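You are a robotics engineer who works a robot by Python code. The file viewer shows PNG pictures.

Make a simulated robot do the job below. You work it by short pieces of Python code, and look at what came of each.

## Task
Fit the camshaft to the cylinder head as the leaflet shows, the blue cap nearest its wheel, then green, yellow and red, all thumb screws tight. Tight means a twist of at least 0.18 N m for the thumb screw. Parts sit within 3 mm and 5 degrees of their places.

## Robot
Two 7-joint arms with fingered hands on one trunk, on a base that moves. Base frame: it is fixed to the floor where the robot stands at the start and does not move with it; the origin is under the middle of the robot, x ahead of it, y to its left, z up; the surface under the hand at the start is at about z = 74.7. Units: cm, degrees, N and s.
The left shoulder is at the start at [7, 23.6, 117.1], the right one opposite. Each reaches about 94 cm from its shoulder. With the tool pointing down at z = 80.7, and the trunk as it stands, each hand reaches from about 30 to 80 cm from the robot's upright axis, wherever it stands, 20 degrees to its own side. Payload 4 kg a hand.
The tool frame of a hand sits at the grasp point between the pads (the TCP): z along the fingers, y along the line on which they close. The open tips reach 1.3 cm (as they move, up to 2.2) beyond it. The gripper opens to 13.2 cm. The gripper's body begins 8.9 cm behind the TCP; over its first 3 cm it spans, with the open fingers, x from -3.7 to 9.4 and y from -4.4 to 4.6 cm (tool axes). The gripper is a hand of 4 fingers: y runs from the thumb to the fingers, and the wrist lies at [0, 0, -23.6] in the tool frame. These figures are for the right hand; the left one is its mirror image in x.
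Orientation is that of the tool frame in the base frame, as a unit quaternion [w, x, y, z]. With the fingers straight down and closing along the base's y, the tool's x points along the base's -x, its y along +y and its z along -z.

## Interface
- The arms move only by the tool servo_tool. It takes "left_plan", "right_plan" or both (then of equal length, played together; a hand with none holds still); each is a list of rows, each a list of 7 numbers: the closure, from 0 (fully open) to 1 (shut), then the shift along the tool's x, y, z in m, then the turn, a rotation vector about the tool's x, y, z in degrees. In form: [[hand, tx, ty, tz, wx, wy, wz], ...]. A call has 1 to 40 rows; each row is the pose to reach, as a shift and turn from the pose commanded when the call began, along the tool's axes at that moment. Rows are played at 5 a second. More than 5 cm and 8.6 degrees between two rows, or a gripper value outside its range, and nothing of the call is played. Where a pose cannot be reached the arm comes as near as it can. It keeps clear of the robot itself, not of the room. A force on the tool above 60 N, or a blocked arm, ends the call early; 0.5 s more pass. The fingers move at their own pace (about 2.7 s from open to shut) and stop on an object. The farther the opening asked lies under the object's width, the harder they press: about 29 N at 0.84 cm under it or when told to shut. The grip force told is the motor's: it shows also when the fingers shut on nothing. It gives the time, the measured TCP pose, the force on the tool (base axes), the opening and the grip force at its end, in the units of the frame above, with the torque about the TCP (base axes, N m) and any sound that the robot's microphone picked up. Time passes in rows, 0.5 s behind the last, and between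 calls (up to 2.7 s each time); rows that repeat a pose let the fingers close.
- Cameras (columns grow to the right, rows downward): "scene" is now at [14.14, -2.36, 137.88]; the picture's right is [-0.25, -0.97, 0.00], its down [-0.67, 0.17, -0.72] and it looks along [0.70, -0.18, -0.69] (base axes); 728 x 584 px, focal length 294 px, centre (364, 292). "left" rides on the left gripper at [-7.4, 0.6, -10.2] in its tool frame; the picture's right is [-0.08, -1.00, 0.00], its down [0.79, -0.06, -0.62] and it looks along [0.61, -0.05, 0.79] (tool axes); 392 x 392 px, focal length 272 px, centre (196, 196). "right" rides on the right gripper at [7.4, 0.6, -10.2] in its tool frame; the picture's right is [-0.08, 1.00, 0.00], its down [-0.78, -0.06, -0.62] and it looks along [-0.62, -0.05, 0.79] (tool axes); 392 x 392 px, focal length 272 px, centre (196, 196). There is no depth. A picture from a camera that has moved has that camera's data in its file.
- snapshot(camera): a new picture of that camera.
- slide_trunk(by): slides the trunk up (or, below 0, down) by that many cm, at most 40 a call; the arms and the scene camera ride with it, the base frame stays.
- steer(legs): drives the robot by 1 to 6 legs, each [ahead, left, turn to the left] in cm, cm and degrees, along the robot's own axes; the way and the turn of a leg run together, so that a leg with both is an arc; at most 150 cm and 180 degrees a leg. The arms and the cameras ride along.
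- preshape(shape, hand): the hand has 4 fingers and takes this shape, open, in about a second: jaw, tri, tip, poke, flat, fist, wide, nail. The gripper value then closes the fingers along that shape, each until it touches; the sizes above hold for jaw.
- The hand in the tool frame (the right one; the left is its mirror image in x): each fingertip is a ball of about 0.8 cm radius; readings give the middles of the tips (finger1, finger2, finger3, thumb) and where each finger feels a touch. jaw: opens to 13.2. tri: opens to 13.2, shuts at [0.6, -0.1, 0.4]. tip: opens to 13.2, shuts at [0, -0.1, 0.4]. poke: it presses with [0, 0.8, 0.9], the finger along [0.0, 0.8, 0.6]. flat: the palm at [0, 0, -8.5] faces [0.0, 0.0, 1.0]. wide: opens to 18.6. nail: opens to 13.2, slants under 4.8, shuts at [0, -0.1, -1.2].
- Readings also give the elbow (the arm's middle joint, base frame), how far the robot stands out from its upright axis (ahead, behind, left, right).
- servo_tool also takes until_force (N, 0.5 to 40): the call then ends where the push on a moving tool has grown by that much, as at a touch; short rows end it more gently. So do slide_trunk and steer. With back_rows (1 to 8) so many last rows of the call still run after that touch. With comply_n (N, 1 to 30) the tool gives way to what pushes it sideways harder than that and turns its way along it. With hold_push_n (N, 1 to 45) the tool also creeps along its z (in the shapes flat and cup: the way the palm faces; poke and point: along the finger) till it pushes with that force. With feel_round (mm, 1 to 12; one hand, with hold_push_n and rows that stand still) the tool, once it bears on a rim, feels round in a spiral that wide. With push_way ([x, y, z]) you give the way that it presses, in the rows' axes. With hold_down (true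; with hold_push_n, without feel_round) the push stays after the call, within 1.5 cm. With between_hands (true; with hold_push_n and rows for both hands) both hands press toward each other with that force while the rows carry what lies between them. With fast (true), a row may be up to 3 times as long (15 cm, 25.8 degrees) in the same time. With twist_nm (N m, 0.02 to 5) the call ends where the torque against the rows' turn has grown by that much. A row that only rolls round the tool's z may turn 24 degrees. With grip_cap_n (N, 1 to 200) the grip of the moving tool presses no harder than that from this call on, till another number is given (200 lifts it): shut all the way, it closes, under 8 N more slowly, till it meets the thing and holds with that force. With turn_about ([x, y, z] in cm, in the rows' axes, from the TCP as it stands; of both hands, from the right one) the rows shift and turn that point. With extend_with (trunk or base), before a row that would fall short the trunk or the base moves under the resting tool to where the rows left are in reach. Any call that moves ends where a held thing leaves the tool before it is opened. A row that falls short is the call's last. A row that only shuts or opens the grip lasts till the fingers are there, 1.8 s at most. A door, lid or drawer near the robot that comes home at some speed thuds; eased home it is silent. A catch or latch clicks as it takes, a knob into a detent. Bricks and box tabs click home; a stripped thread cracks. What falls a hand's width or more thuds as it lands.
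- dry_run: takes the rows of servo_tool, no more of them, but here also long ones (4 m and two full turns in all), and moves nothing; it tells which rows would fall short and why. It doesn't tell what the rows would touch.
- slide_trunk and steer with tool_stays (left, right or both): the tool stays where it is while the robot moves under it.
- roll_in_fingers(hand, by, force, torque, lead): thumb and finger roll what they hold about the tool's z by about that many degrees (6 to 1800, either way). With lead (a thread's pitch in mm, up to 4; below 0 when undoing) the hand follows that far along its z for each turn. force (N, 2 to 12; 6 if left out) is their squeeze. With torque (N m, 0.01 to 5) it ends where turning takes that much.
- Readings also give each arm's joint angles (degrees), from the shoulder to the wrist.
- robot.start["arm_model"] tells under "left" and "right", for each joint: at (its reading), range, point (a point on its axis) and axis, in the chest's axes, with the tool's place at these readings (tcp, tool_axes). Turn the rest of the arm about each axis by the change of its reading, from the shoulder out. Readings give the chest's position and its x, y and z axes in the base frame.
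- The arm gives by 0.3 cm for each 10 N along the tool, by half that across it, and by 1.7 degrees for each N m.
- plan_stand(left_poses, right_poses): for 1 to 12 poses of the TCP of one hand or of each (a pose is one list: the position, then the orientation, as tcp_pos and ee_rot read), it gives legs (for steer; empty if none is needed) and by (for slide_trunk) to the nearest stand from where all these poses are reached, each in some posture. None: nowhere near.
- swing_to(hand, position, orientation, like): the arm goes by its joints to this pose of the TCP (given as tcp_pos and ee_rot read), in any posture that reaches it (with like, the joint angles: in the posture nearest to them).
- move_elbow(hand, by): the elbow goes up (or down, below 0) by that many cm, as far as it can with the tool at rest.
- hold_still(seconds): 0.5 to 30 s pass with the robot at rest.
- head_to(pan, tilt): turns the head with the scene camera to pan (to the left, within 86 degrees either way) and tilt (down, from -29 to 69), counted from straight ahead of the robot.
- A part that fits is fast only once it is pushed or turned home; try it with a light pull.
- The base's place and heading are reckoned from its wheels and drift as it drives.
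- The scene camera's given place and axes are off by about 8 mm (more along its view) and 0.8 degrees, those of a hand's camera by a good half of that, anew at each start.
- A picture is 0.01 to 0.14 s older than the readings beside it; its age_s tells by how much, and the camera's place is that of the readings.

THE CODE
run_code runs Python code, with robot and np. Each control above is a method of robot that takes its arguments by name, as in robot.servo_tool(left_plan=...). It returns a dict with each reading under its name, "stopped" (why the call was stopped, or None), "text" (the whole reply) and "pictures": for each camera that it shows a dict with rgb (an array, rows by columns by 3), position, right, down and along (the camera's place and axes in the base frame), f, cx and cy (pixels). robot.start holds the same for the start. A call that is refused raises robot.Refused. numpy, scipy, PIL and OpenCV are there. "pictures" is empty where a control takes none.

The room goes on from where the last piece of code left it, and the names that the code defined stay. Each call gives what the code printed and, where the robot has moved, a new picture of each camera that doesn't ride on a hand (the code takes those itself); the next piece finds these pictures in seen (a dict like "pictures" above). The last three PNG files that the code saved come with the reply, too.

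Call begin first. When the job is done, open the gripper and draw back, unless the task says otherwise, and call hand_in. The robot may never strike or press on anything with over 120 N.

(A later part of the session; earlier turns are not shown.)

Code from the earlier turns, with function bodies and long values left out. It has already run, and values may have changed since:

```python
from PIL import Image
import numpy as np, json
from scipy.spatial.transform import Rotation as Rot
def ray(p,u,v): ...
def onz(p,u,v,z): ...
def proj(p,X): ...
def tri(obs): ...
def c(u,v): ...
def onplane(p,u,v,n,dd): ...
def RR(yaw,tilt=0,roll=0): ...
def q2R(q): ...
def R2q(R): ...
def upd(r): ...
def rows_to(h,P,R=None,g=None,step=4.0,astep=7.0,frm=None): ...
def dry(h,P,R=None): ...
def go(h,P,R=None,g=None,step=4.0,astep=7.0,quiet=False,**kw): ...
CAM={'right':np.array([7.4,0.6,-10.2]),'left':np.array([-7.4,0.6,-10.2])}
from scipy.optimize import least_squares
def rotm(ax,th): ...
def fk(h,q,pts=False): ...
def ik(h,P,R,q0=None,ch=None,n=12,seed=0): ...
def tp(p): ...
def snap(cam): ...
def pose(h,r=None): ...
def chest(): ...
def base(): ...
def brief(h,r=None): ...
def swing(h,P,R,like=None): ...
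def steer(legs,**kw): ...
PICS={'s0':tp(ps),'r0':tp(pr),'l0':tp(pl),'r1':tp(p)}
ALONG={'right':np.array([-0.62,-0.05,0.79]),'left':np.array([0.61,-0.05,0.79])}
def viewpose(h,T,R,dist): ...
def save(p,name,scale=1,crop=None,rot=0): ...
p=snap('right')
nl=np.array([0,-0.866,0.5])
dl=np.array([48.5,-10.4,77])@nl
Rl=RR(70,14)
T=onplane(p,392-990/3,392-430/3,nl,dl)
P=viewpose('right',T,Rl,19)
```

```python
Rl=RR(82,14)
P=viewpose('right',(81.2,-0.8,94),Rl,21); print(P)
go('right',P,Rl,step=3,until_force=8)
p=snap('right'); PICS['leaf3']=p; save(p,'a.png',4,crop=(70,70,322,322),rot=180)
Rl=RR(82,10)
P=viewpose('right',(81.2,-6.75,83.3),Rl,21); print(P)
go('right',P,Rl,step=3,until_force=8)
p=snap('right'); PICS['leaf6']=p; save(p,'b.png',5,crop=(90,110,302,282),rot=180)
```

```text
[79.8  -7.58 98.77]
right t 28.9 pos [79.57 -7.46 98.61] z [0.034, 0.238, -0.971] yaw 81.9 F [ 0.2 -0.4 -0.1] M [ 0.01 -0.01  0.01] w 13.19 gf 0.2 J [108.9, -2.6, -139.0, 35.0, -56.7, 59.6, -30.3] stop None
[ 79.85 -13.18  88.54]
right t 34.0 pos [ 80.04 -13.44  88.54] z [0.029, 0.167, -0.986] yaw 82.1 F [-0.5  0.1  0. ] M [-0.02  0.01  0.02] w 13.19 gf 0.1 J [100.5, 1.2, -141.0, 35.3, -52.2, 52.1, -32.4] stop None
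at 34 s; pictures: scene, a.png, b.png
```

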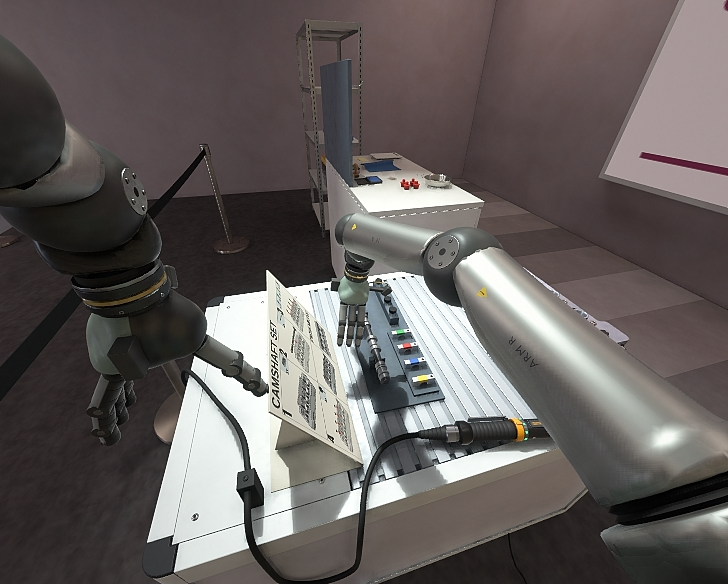

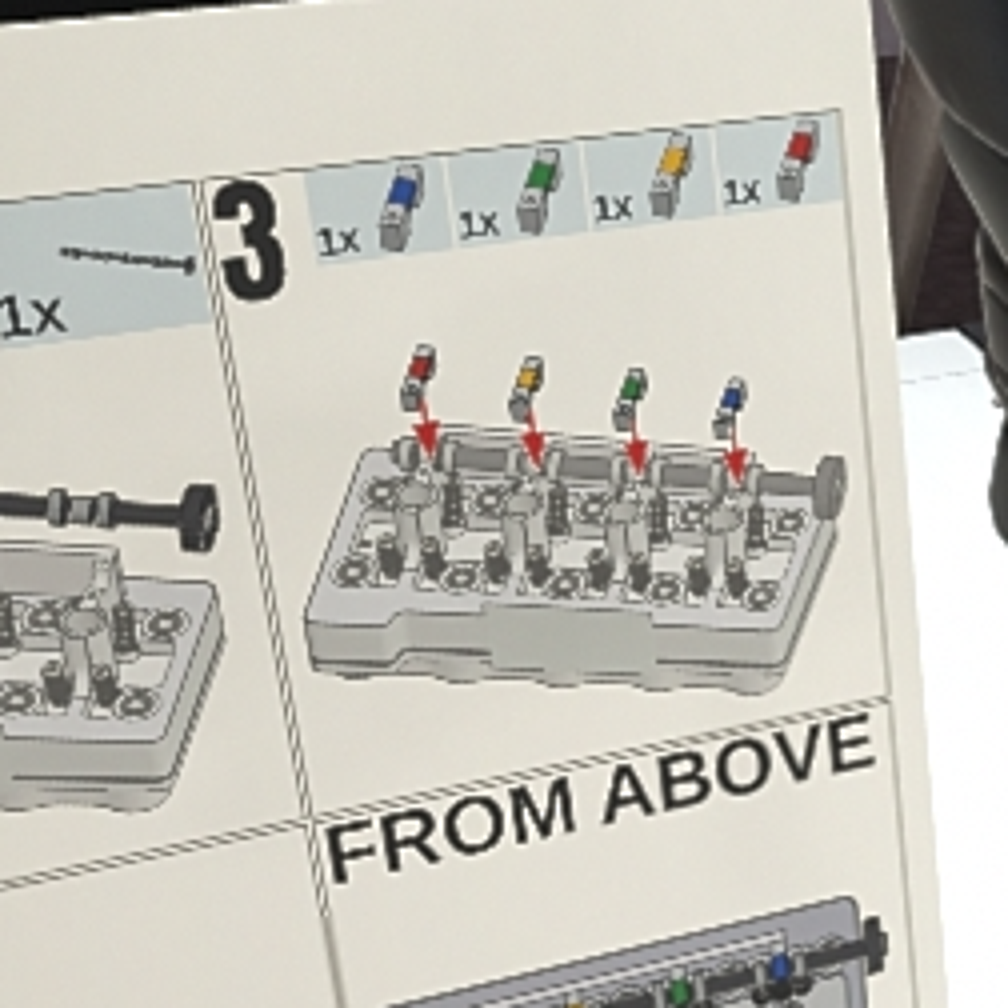

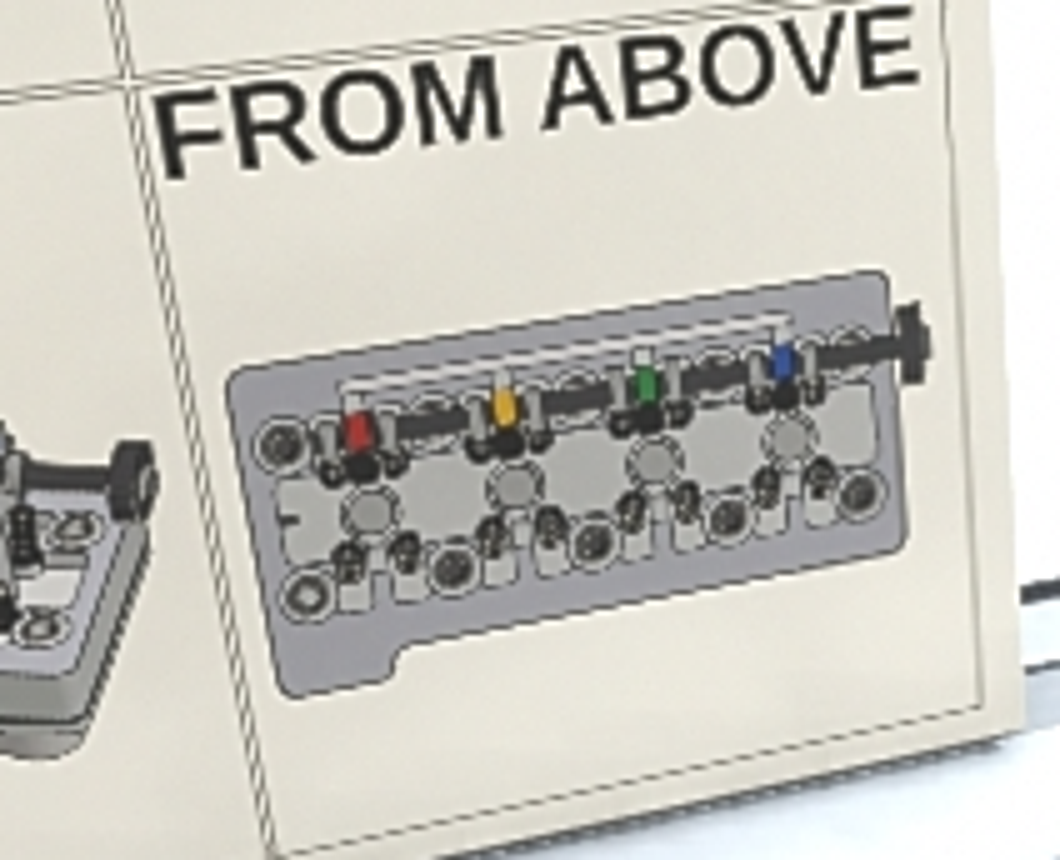

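```python
P=viewpose('right',(63,-7,83),Rl,22); print(P)
go('right',P,Rl,step=3,until_force=8)
p=snap('right'); PICS['leaf4']=p; save(p,'a.png',4,crop=(50,110,350,290),rot=180)
# tray from above: camera looks straight down
Rv=RR(90,-25)
P=viewpose('right',(74,-28,80),Rv,26); print(P)
dry('right',P,Rv)
```

```text
[ 61.49 -14.16  88.91]
right t 42.6 pos [ 61.28 -13.78  88.89] z [0.027, 0.177, -0.984] yaw 82.0 F [ 0.1  0.8 -0.8] M [0. 0. 0.] w 13.19 gf 0.1 J [108.3, 34.1, -115.2, 99.9, -62.6, 15.0, -15.2] stop None
[ 73.31 -31.5   92.92]
every row is in reach
right fingertips at the last pose, as now bent (base frame): [[72.4, -17.0, 93.5], [71.9, -14.9, 92.6], [71.4, -12.9, 91.6], [86.3, -11.3, 92.6]]
at 43 s; pictures: scene, a.png
```

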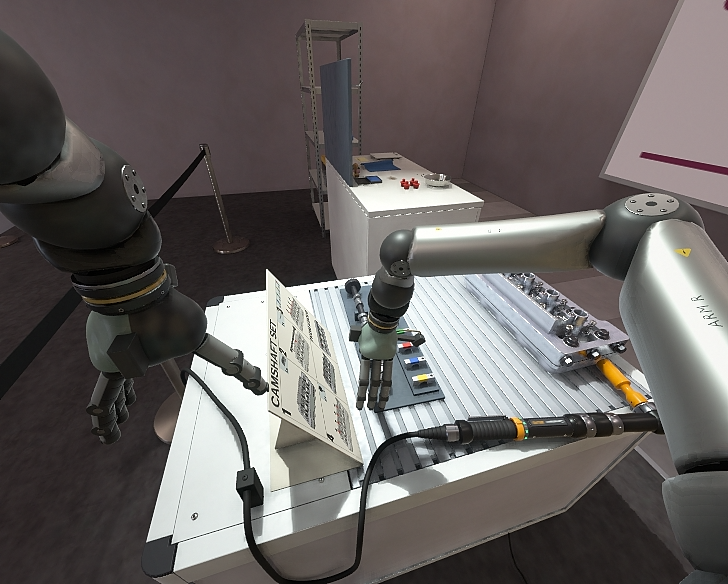

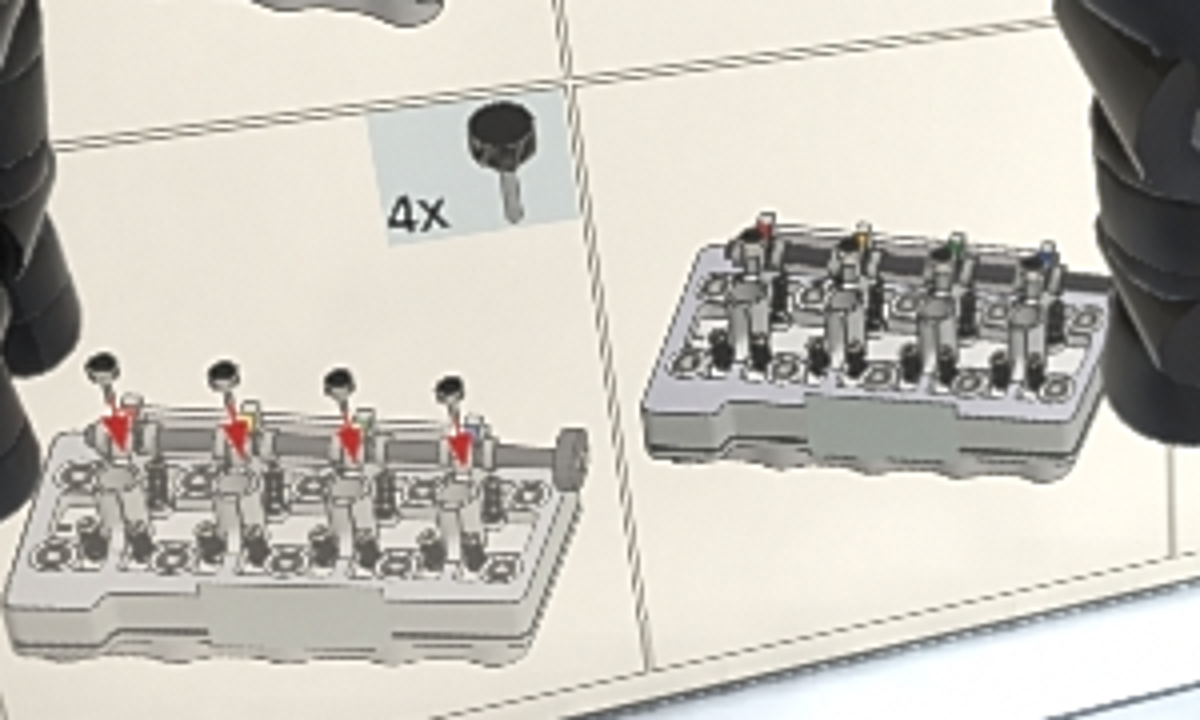

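```python
go('right',(62,-18,96),step=3)
go('right',P,Rv,step=3)
p=snap('right'); PICS['t1']=p; save(p,'a.png',3,rot=180)
Rv=RR(0,0); P=viewpose('right',(76,-30,80),Rv,26); print(P)
go('right',P,Rv,step=3)
p=snap('right'); PICS['t2']=p; save(p,'b.png',3,rot=180)
```

```text
right t 43.5 pos [ 62.22 -18.27  96.06] z [0.028, 0.18, -0.983] yaw 82.0 F [-0.4  0.2  0.5] M [-0.02 -0.   -0.01] w 13.19 gf 0.1 J [116.3, 38.5, -115.1, 98.6, -68.5, 22.7, -20.9] stop None
right t 45.3 pos [ 73.17 -31.49  92.87] z [-0.005, -0.425, -0.905] yaw 90.0 F [-0.1 -0.4  0.3] M [ 0.01 -0.    0.  ] w 13.19 gf 0.1 J [109.5, 8.9, -139.5, 55.4, -80.7, 22.9, -52.0] stop None
[ 67.37 -29.31  90.23]
right t 48.5 pos [ 67.43 -29.45  90.18] z [0.006, 0.001, -1.0] yaw -0.2 F [-1.1  1.4 -0.2] M [ 0.01 -0.01  0.01] w 13.19 gf 0.2 J [110.3, 35.5, -121.4, 79.8, -73.5, 19.2, 42.9] stop None
at 48 s; pictures: scene, a.png, b.png
```

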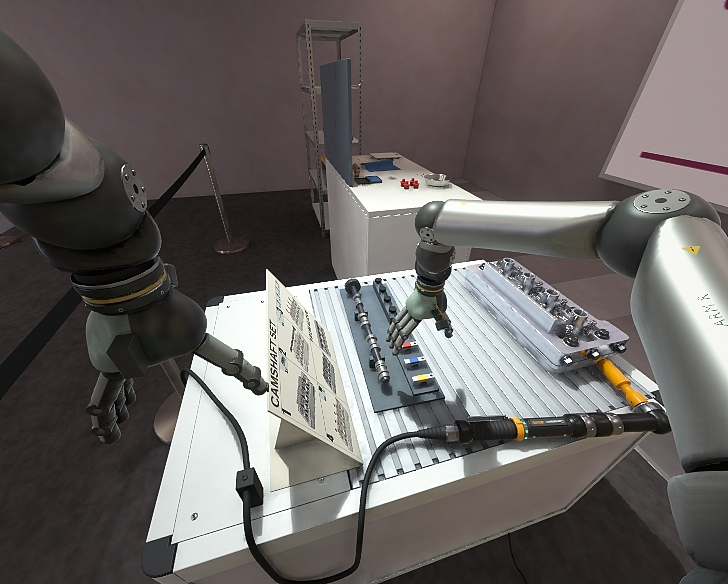

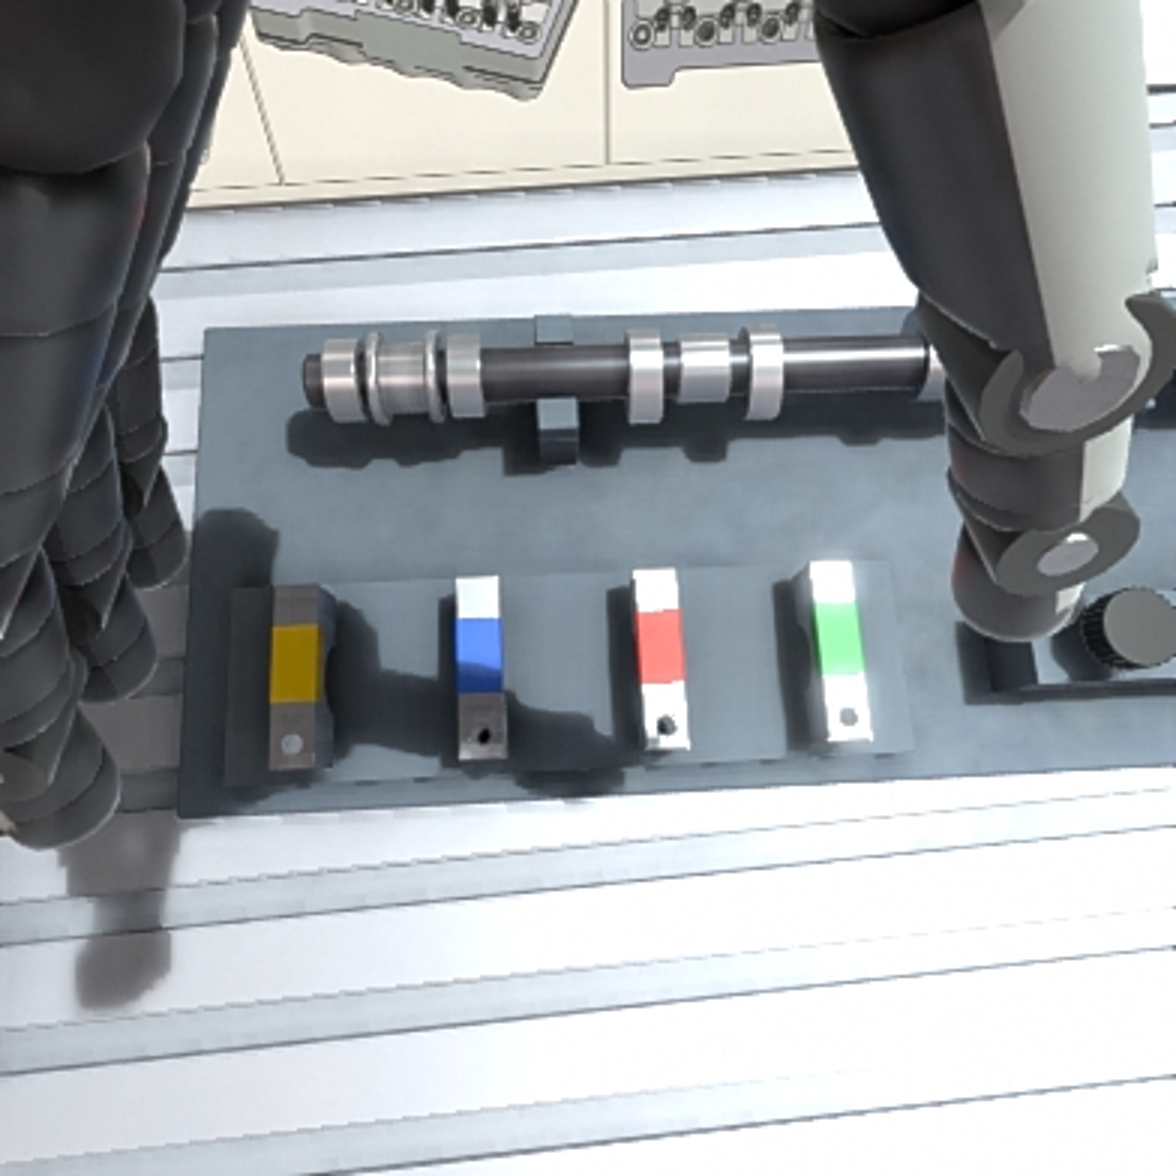

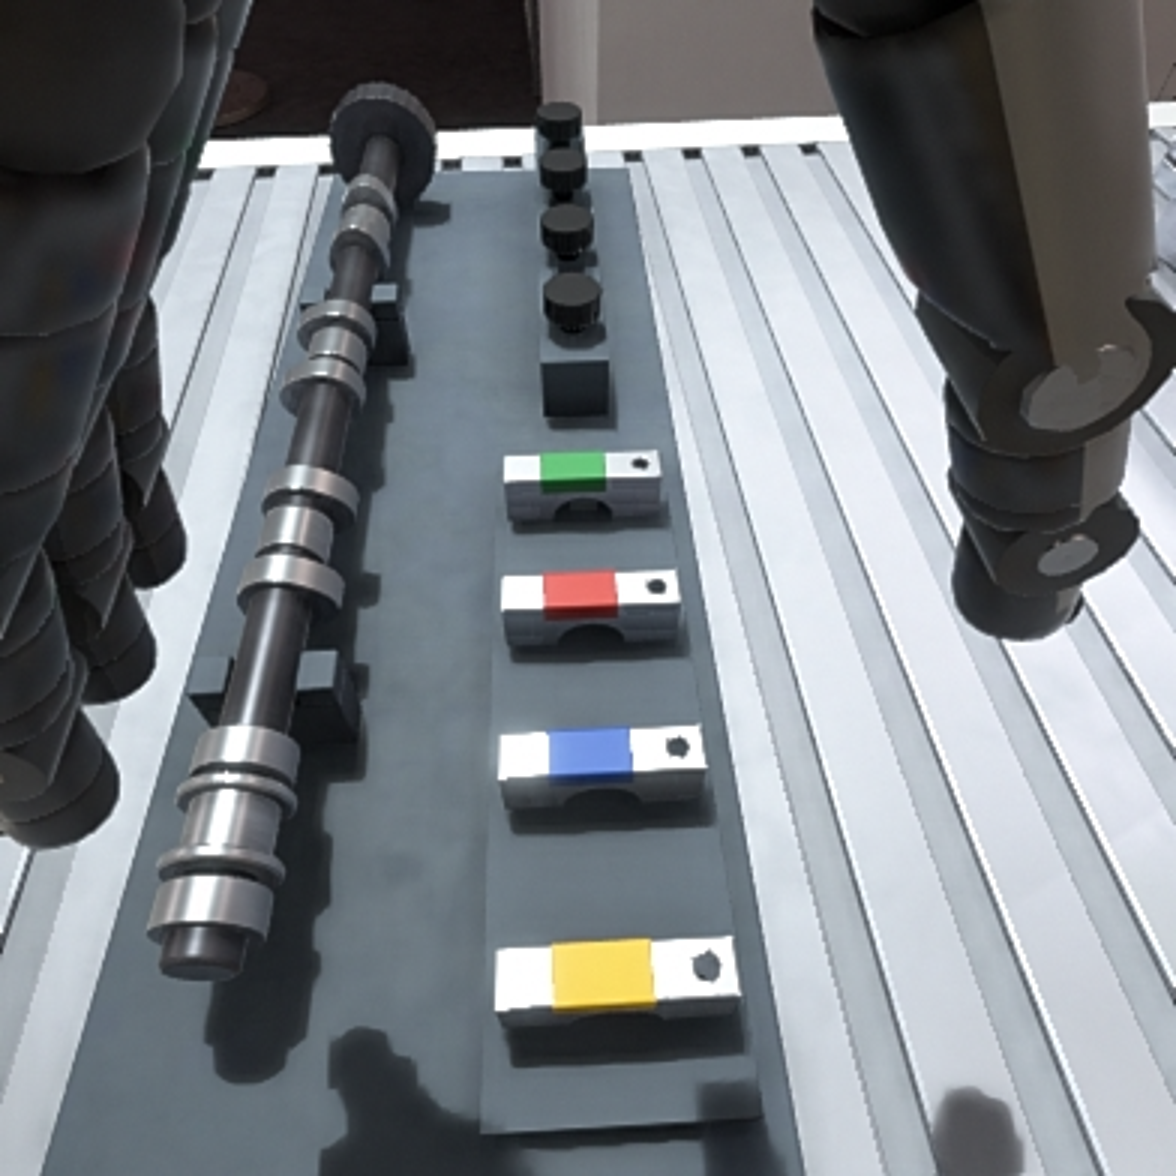

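```python
def k3(name,x,y,s=3): return (PICS[name],392-x/s,392-y/s)
for n,a,b in [('yhole',(291,744),(706,965)),('bhole',(482,735),(678,746)),('rhole',(666,725),(657,586)),('ghole',(848,716),(640,463)),
 ('y near L',(273,586),(496,1012)),('y far L',(318,585),(499,948)),('y near R',(269,769),(741,996)),('y far R',(315,768),(733,937)),
 ('g near L',(809,562),(503,484)),('g far L',(850,561),(504,457)),('g near R',(830,741),(661,475)),('g far R',(873,739),(658,450)),
 ('screw1',(1140,626),(572,293)),('vblock near R',(538,428),(297,690)),('vblock far R',(578,427),(337,650)),('pad corner',(224,787),(762,1114))]:
    print(n,*tri([k3('t1',*a),k3('t2',*b)]))
```

```text
yhole [ 64.49 -32.3   79.76] [array([-1.1,  2.7]), array([-3.6, -1. ])]
bhole [ 70.26 -32.47  79.69] [array([-0.7,  2.3]), array([-2.5, -0.6])]
rhole [ 75.95 -32.6   79.77] [array([-0.5,  2. ]), array([-1.9, -0.4])]
ghole [ 81.67 -32.74  79.82] [array([-0.4,  1.9]), array([-1.6, -0.4])]
y near L [ 63.88 -27.33  79.86] [array([-0.6,  2.4]), array([-3.3, -0.9])]
y far L [ 65.27 -27.4   79.81] [array([-0.5,  2.2]), array([-2.9, -0.8])]
y near R [ 63.79 -33.01  79.62] [array([-1.1,  2.6]), array([-3.5, -1. ])]
y far R [ 65.13 -33.08  79.5 ] [array([-1. ,  2.5]), array([-3.2, -0.9])]
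g near L [ 81.14 -27.69  79.67] [array([-0.3,  1.6]), array([-1.4, -0.5])]
g far L [ 82.48 -27.76  79.75] [array([-0.3,  1.7]), array([-1.4, -0.5])]
g near R [ 81.01 -33.44  79.79] [array([-0.4,  2.1]), array([-1.8, -0.4])]
g far R [ 82.37 -33.5   79.77] [array([-0.4,  1.9]), array([-1.6, -0.4])]
screw1 [ 90.42 -30.81  81.41] [array([-0.3,  1.2]), array([-0.9, -0.3])]
vblock near R [ 72.58 -22.14  80.11] [array([-0.2,  6.3]), array([-7.3, -1.7])]
vblock far R [ 73.87 -22.76  80.35] [array([-0.2,  1.9]), array([-2.1, -0.6])]
pad corner [ 61.63 -33.4   77.52] [array([-1.2,  2.6]), array([-3.7, -1.2])]
at 48 s; pictures: none, as the robot has not moved
```

```python
import cv2
def blobs(p,pred=None,rad=40):
    hsv=cv2.cvtColor(np.asarray(p['rgb']).astype(np.uint8),cv2.COLOR_RGB2HSV).astype(int); H,Sa,Va=hsv[...,0],hsv[...,1],hsv[...,2]
    out={}
    for n,m in {'y':(H>17)&(H<35),'b':(H>105)&(H<125),'r':(H<8)|(H>172),'g':(H>50)&(H<80)}.items():
        mm=(m&(Sa>95)&(Va>50)).astype(np.uint8)
        k,lab,st,ce=cv2.connectedComponentsWithStats(mm)
        best=None
        for i in range(1,k):
            if st[i,4]<25: continue
            if pred is not None and np.linalg.norm(ce[i]-proj(p,pred[n]))>rad: continue
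            if best is None or st[i,4]>st[best,4]: best=i
        if best is not None: out[n]=(ce[best]+0.5,int(st[best,4]))
    return out
capc={'y':np.array([64.55,-30,79.8]),'b':np.array([70.3,-30.1,79.8]),'r':np.array([76,-30.2,79.8]),'g':np.array([81.7,-30.3,79.8])}
CAL=[PICS['t1'],PICS['t2']]
for yaw,tilt,d,T in [(0,-15,22,(72,-30,80)),(-40,0,24,(73,-30,80)),(-80,-5,27,(73,-30,80)),(-40,-15,30,(70,-28,80)),(10,8,32,(76,-32,80)),(45,0,23,(73,-30,80)),(90,0,27,(73,-30,80)),(130,-5,26,(71,-30,80)),(60,-20,34,(72,-30,80))]:
    Rv=RR(yaw,tilt); P=viewpose('right',T,Rv,d)
    rr=robot.dry_run(right_plan=rows_to('right',P,Rv))
    if 'every row' not in rr['text'] or P[2]<87: print('skip',yaw,P,rr['text'][:150]); continue
    go('right',P,Rv,step=3,quiet=True)
    p=snap('right'); CAL.append(p); print(yaw,P,blobs(p,capc))
ims=[np.asarray(p['rgb'])[::-1,::-1] for p in CAL]
while len(ims)%4: ims.append(np.zeros_like(ims[0]))
Image.fromarray(np.vstack([np.hstack(ims[i:i+4]) for i in range(0,len(ims),4)]).astype(np.uint8)).save('a.png')
```

```text
0 [ 67.88 -29.51  88.44] {'y': (array([191.93, 102.61]), 709), 'b': (array([194.95, 177.45]), 487), 'r': (array([198.52, 238.33]), 395), 'g': (array([202.08, 289.14]), 343)}
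-40 [ 67.71 -24.79  88.66] {'y': (array([124.65, 133.65]), 584), 'b': (array([178.49, 178.65]), 458), 'r': (array([221.06, 214.32]), 350), 'g': (array([256.19, 243.79]), 277)}
-80 [ 72.3  -21.74  91.78] {'y': (array([118.4 , 185.62]), 353), 'b': (array([176.15, 191.56]), 327), 'r': (array([232.75, 197.48]), 304), 'g': (array([287.77, 202.92]), 289)}
-40 [ 65.01 -22.65  95.79] {'y': (array([152.94, 173.94]), 305), 'b': (array([189.69, 209.42]), 275), 'r': (array([222.23, 241.35]), 240), 'g': (array([252.22, 270.48]), 197)}
10 [ 61.75 -33.51  93.08] {'y': (array([235.93, 102.93]), 402), 'b': (array([223.28, 154.77]), 319), 'r': (array([214.23, 193.55]), 230), 'g': (array([207.18, 223.69]), 161)}
45 [ 67.82 -34.41  87.87] {'y': (array([276.86, 118.67]), 681), 'b': (array([220.33, 169.55]), 493), 'r': (array([175.69, 209.05]), 371), 'g': (array([139.45, 241.45]), 286)}
90 [ 72.26 -39.25  91.01] {'y': (array([283.96, 186.6 ]), 336), 'b': (array([226.06, 189.32]), 316), 'r': (array([168.29, 192.2 ]), 290), 'g': (array([111.77, 195.14]), 273)}
130 [ 75.42 -36.35  90.94] {'y': (array([247.48, 222.99]), 343), 'b': (array([203.9 , 194.83]), 375), 'r': (array([153.93, 162.67]), 423), 'g': (array([ 94.83, 124.85]), 468)}
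skip 60 [ 67.51 -35.6  100.16] right hand would fall short: row 11 (row 11: joint 3, 5 at its end (1 is at the shoulder); short by 0.6 cm and 3.0 degrees; another posture of the arm
at 63 s; pictures: scene, a.png
```

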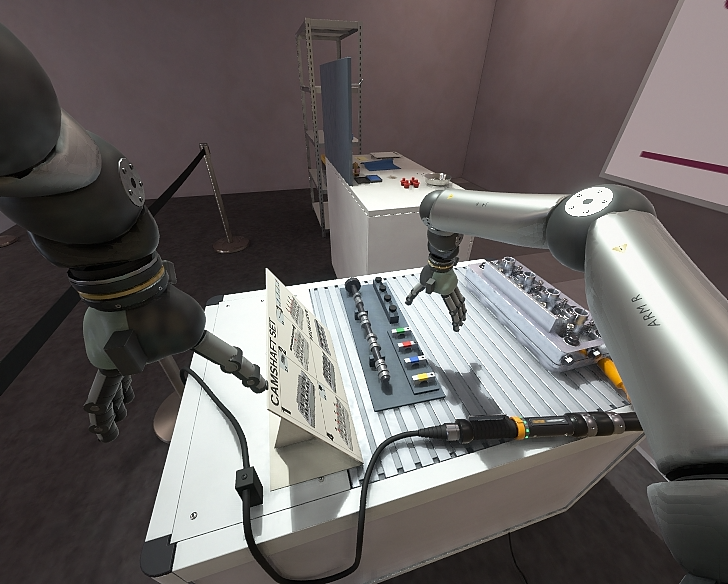

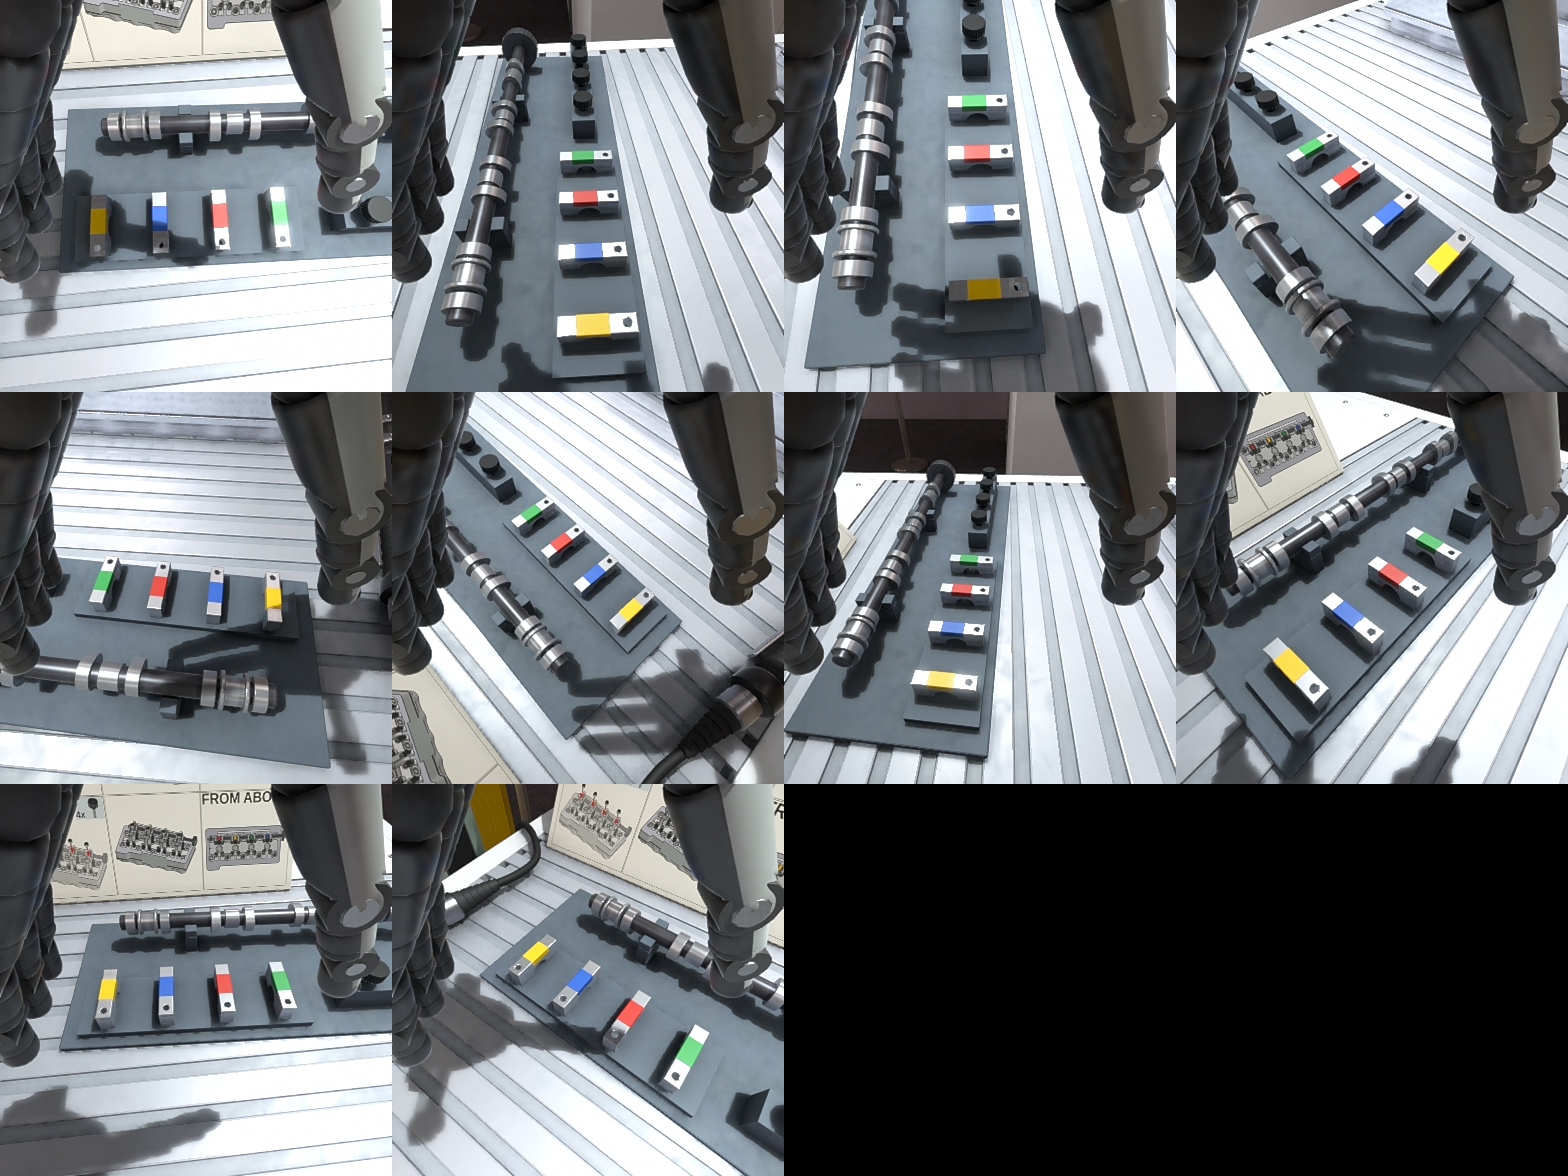

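```python
def corr(p,x):
    Rc=np.array([p['right'],p['down'],p['along']]).T
    u_,s_,vt=np.linalg.svd(Rc); Rc=u_@vt
    q=dict(p); q['position']=np.array(p['position'])+Rc@x[:3]
    R2=Rc@Rot.from_rotvec(x[3:6],degrees=True).as_matrix()
    q['right'],q['down'],q['along']=R2.T
    if len(x)>6: q['f']=p['f']*(1+x[6])
    return q
obs=[(i,n,b[0]) for i,p in enumerate(CAL) for n,b in blobs(p,capc).items()]
names='ybrg'
def res(x,nf=7):
    cs=[corr(p,x[:nf]) for p in CAL]; X=dict(zip(names,x[7:].reshape(4,3)))
    return np.r_[np.concatenate([proj(cs[i],X[n])-uv for i,n,uv in obs]),x[:3]/0.5*0.5,x[3:6]/0.6*0.5,x[6]/0.002]
x0=np.r_[np.zeros(7),np.concatenate([capc[n] for n in names])]
o=least_squares(res,x0,loss='soft_l1'); print(o.x[:7].round(3).tolist(),o.x[7:].reshape(4,3)); rr=o.fun[:-7].reshape(-1,8); print(rr); print(np.sqrt((rr**2).mean()))
cov=np.linalg.inv(o.jac.T@o.jac)*(rr**2).mean(); print(np.sqrt(np.diag(cov)))
print(CAL[0]['f'],[p['age_s'] for p in CAL])
```

```text
[-0.329, -0.041, 0.016, 0.18, -0.189, 0.996, -0.0] [[ 64.57 -29.92  79.  ]
 [ 70.41 -30.15  79.  ]
 [ 76.24 -30.39  79.  ]
 [ 82.06 -30.6   79.02]]
[[ 1.13  0.42  0.67  0.05  0.84  0.24 -4.76  1.42]
 [-0.91 -0.07 -0.07 -0.11 -0.02 -0.09  0.29 -0.28]
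 [ 0.65 -0.67  1.37 -0.62  0.96 -0.43  0.21 -0.43]
 [-0.02 -0.6  -0.24 -0.05  0.02  0.52 -0.03  0.63]
 [-0.09 -0.    0.06 -0.01 -0.14 -0.27 -0.19 -0.25]
 [ 0.22  0.29 -0.29  0.21 -0.15  0.1  -0.44 -0.27]
 [-0.35  0.31  0.02  0.11 -0.05 -0.09  0.07 -0.21]
 [-0.99  1.73 -1.33  1.49 -1.52  1.96 -1.37  2.07]
 [ 0.27 -0.46  0.17 -0.32  0.78 -0.34  1.08 -0.25]
 [-0.11 -0.27 -0.05 -0.43 -0.14 -0.79  0.75 -0.45]]
0.8615135494766886
[0.13 0.15 0.22 0.3  0.27 0.43 0.   0.08 0.07 0.12 0.04 0.04 0.13 0.05 0.04 0.13 0.1  0.08 0.13]
271.8 [0.085, 0.099, 0.097, 0.096, 0.095, 0.093, 0.074, 0.09, 0.072, 0.087]
at 63 s; pictures: none, as the robot has not moved
```

```python
XC={'right':o.x[:6].copy(),'left':np.zeros(6)}
brief('right'); p=snap('right'); print(p['position'],blobs(p,capc))
for i in range(2):
    upd(robot.hold_still(seconds=1)); brief('right'); p=snap('right'); print(p['position'],blobs(p,capc))
go('right',(68,-38,104),RR(60,0),step=3)
Rv=RR(0,-15); P=viewpose('right',(72,-68,86),Rv,30); print(P)
dry('right',P,Rv)
```

```text
right t 63.1 pos [ 75.23 -36.43  90.91] z [0.061, -0.069, -0.996] yaw 130.2 F [ 0.  -0.7  0.5] M [0.04 0.02 0.  ] w 13.19 gf 0.2 J [110.0, 25.3, -135.7, 55.6, -67.3, 29.9, -99.7] stop None
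[ 78.9  -41.66 101.76] {'y': (array([247.48, 222.99]), 343), 'b': (array([203.83, 194.81]), 377), 'r': (array([153.88, 162.7 ]), 421), 'g': (array([ 94.87, 124.77]), 465)}
right t 64.1 pos [ 75.27 -36.45  90.89] z [0.06, -0.07, -0.996] yaw 130.1 F [ 0.6  0.4 -0.4] M [ 0.    0.02 -0.02] w 13.19 gf 0.0 J [109.9, 25.2, -135.8, 55.3, -67.3, 30.1, -99.8] stop None
[ 78.94 -41.68 101.74] {'y': (array([247.41, 222.25]), 346), 'b': (array([203.74, 194.4 ]), 378), 'r': (array([153.82, 162.44]), 421), 'g': (array([ 94.66, 124.51]), 467)}
right t 65.1 pos [ 75.27 -36.44  90.88] z [0.06, -0.07, -0.996] yaw 130.1 F [ 0.4 -0.1 -0.4] M [0.   0.04 0.06] w 13.19 gf 0.1 J [109.9, 25.2, -135.8, 55.3, -67.3, 30.1, -99.8] stop None
[ 78.95 -41.67 101.74] {'y': (array([247.72, 222.72]), 339), 'b': (array([203.99, 194.69]), 374), 'r': (array([154.16, 162.62]), 424), 'g': (array([ 95.02, 124.84]), 468)}
right t 67.7 pos [ 67.95 -38.03 104.09] z [0.0, 0.0, -1.0] yaw 59.9 F [-0.1 -0.3  0.3] M [-0.01  0.   -0.02] w 13.19 gf 0.2 J [129.0, 32.2, -138.5, 68.1, -79.7, 38.8, -34.5] stop None
[ 64.74 -67.11 101.79]
right hand would fall short: row 3, 4, 5, 6, 7, 8, 9 (row 3: joint 3, 5 at its end (1 is at the shoulder); short by 2.0 cm and 4.0 degrees; no clear posture reaches the last pose from here; it does with the base 10.0 cm ahead and 0.0 to the left; it does with the tool turned by [-28.0, -7.0, 8.0] degrees about the base axes; with extend_with the robot looks for a place from which the rows are in reach)
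right fingertips at the last pose, as now bent (base frame): [[75.2, -42.6, 101.8], [77.3, -42.0, 101.2], [79.5, -41.5, 100.6], [81.0, -56.4, 101.3]]
at 68 s; pictures: scene
```

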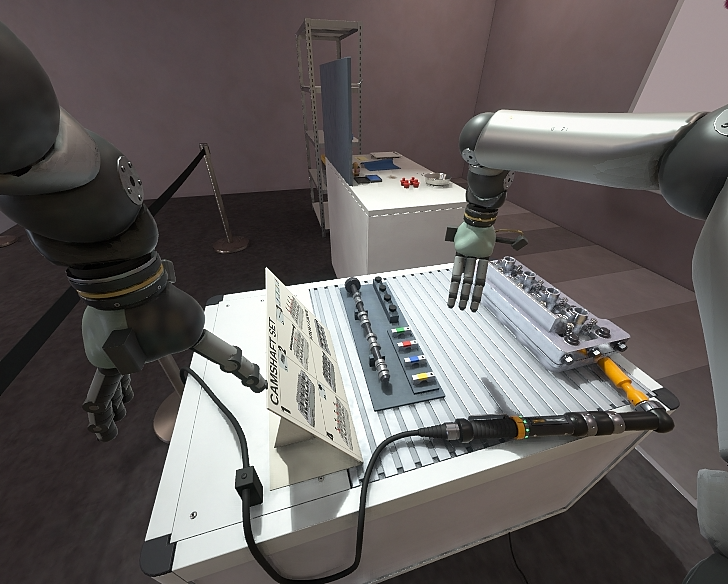

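```python
for uv in [(450,425),(456,447),(500,480),(552,527),(535,335),(700,455),(238,556),(490,400)]: print(uv,onz(PICS['s0'],*uv,0))
for uv in [(762,40),(770,200),(738,350)]: print(onz(PICS['l0'],uv[0]/2,uv[1]/2,0))
upd(robot.head_to(pan=-45,tilt=65)); p=snap('scene'); save(p,'a.png',1.5)
upd(robot.head_to(pan=-20,tilt=40))
```

```text
(450, 425) [ 42.71 -67.1    0.  ]
(456, 447) [ 34.11 -63.12   0.  ]
(500, 480) [ 15.9  -70.34   0.  ]
(552, 527) [ -4.13 -75.58   0.  ]
(535, 335) [  59.09 -145.69    0.  ]
(700, 455) [ -18.66 -153.01    0.  ]
(238, 556) [43.36 28.02  0.  ]
(490, 400) [ 42.64 -92.34   0.  ]
[ 26.29 -65.13   0.  ]
[ -5.17 -74.16   0.  ]
[-45.37 -75.93   0.  ]
at 70 s; pictures: scene, a.png
```

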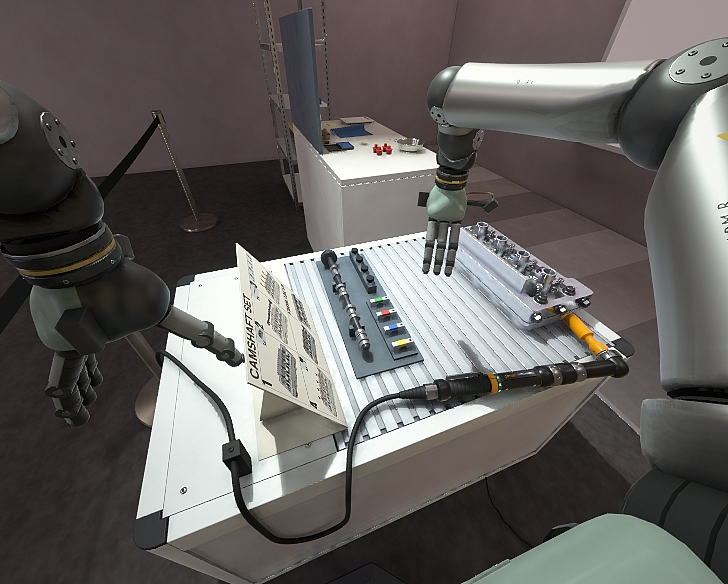

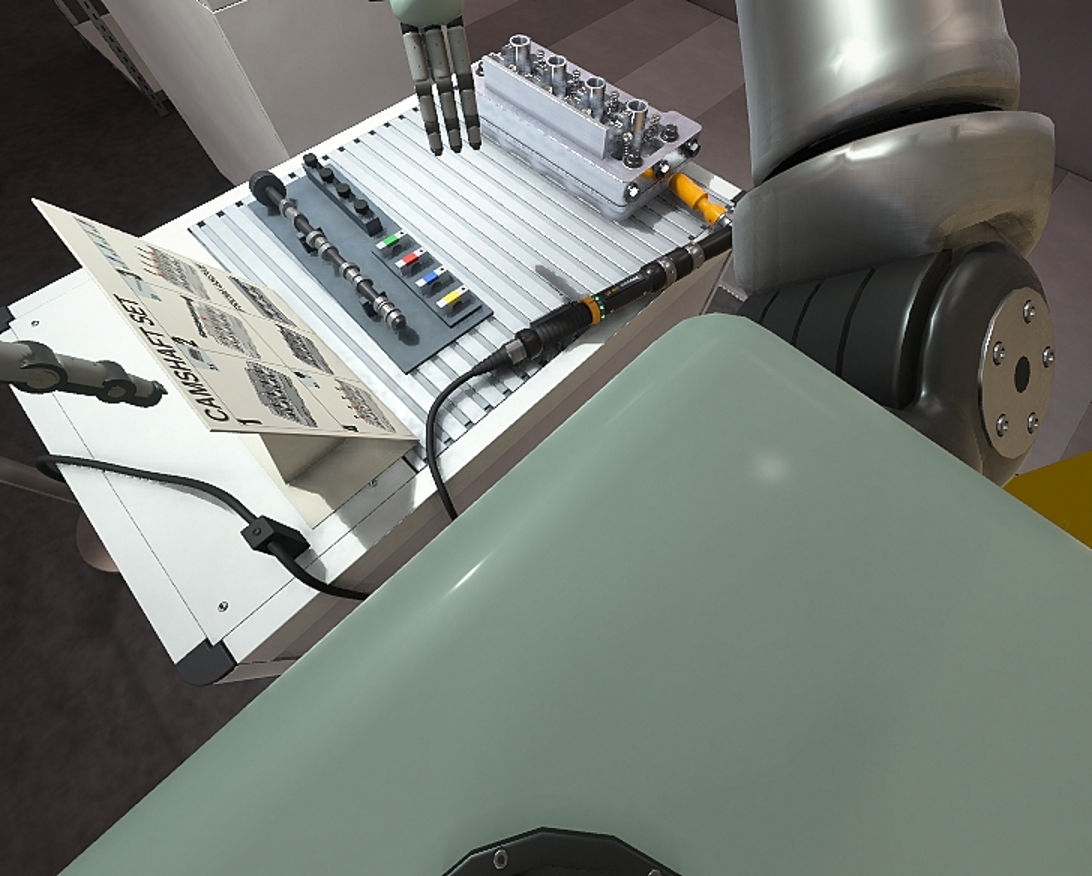

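```python
def cc(p,h='right'): return corr(p,XC[h])
pt=cc(PICS['t2'])
for xy in [(572,293),(566,218),(562,160),(559,114)]: print('screw',onz(pt,392-xy[0]/3,392-xy[1]/3,80.7))
print(tri([(cc(PICS['t1']),392-1140/3,392-626/3),(pt,392-572/3,392-293/3)]))
for xy in [(700,122),(1100,118)]: print('back edge',onz(pt,392-xy[0]/3,392-xy[1]/3,75))
steer([[0,-30,0]])
Rv=RR(0,-15); P=viewpose('right',(72,-68,86),Rv,30); print(P)
rr=robot.dry_run(right_plan=rows_to('right',P,Rv)); print(rr['text'])
```

```text
screw [ 91.31 -31.41  80.7 ]
screw [ 97.68 -31.67  80.7 ]
screw [103.69 -31.94  80.7 ]
screw [109.34 -32.21  80.7 ]
(array([ 91.09, -31.35,  80.86]), [array([ 0.1, -0.5]), array([0.4, 0.1])])
back edge [121.11 -43.    75.  ]
back edge [118.25 -71.33  75.  ]
base [  6.24 -30.59  -0.1 ] stop None
[ 64.74 -67.11 101.79]
right hand would fall short: row 7, 8, 9 (row 7: joint 3, 5 at its end (1 is at the shoulder); short by 0.3 cm and 7.0 degrees; another posture of the arm reaches the last pose; with extend_with the robot looks for a place from which the rows are in reach)
right fingertips at the last pose, as now bent (base frame): [[75.0, -42.5, 101.8], [77.1, -42.0, 101.2], [79.3, -41.5, 100.7], [80.8, -56.4, 101.4]]
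at 73 s; pictures: scene
```

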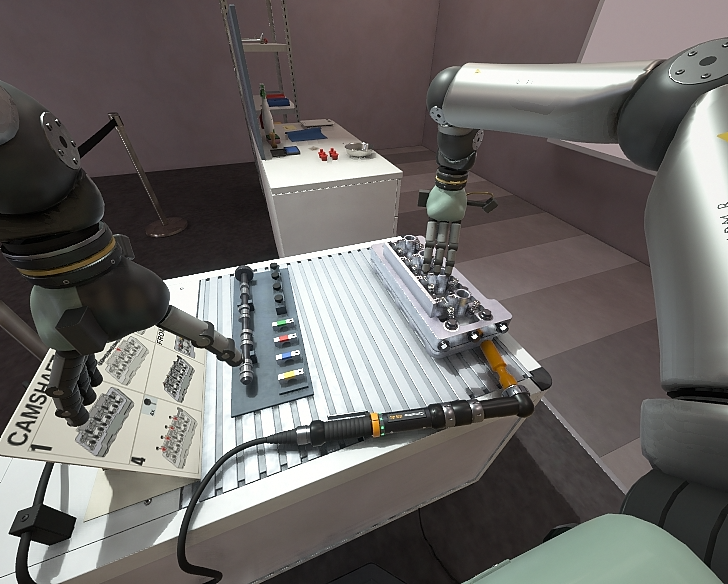

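```python
upd(robot.slide_trunk(by=6,tool_stays='right'))
def ok(h,P,R):
    rr=robot.dry_run(**{h+'_plan':rows_to(h,P,R)})
    if 'every row' in rr['text']: return True
    print('short:',np.round(P,1),rr['text'][:260]); return False
def look(name,T,yaw,tilt,d,h='right',zmin=97,roll=0):
    Rv=RR(yaw,tilt,roll); P=viewpose(h,T,Rv,d)
    if P[2]<zmin: print('too low',P); return None
    if not ok(h,P,Rv): return None
    go(h,P,Rv,step=3,quiet=True); upd(robot.hold_still(seconds=0.5))
    p=snap(h); PICS[name]=p; p['pose']=pose(h); p['hand']=h; print(name,pose(h)[0]); return p
p=look('h1',(74,-66,86),0,-8,30); 
if p: save(p,'a.png',3,rot=180)
p=look('h2',(74,-66,86),90,-15,27)
if p: save(p,'b.png',3,rot=180)
p=look('h3',(74,-66,86),-80,-10,27)
if p: save(p,'c.png',3,rot=180)
```

```text
h1 [ 64.9  -65.12 100.97]
h2 [ 73.24 -72.23  98.83]
short: [ 73.5 -58.8  98.5] right hand would fall short: row 5, 6, 7, 8, 9, 10, 11, 12, 13, 14, 15, 16, 17, 18, 19, 20, 21, 22, 23 (row 5: joint 3, 5 at its end (1 is at the shoulder); short by 0.3 cm and 3.0 degrees; another posture of the arm reaches the last pose; with extend_with the
at 81 s; pictures: scene, a.png, b.png
```

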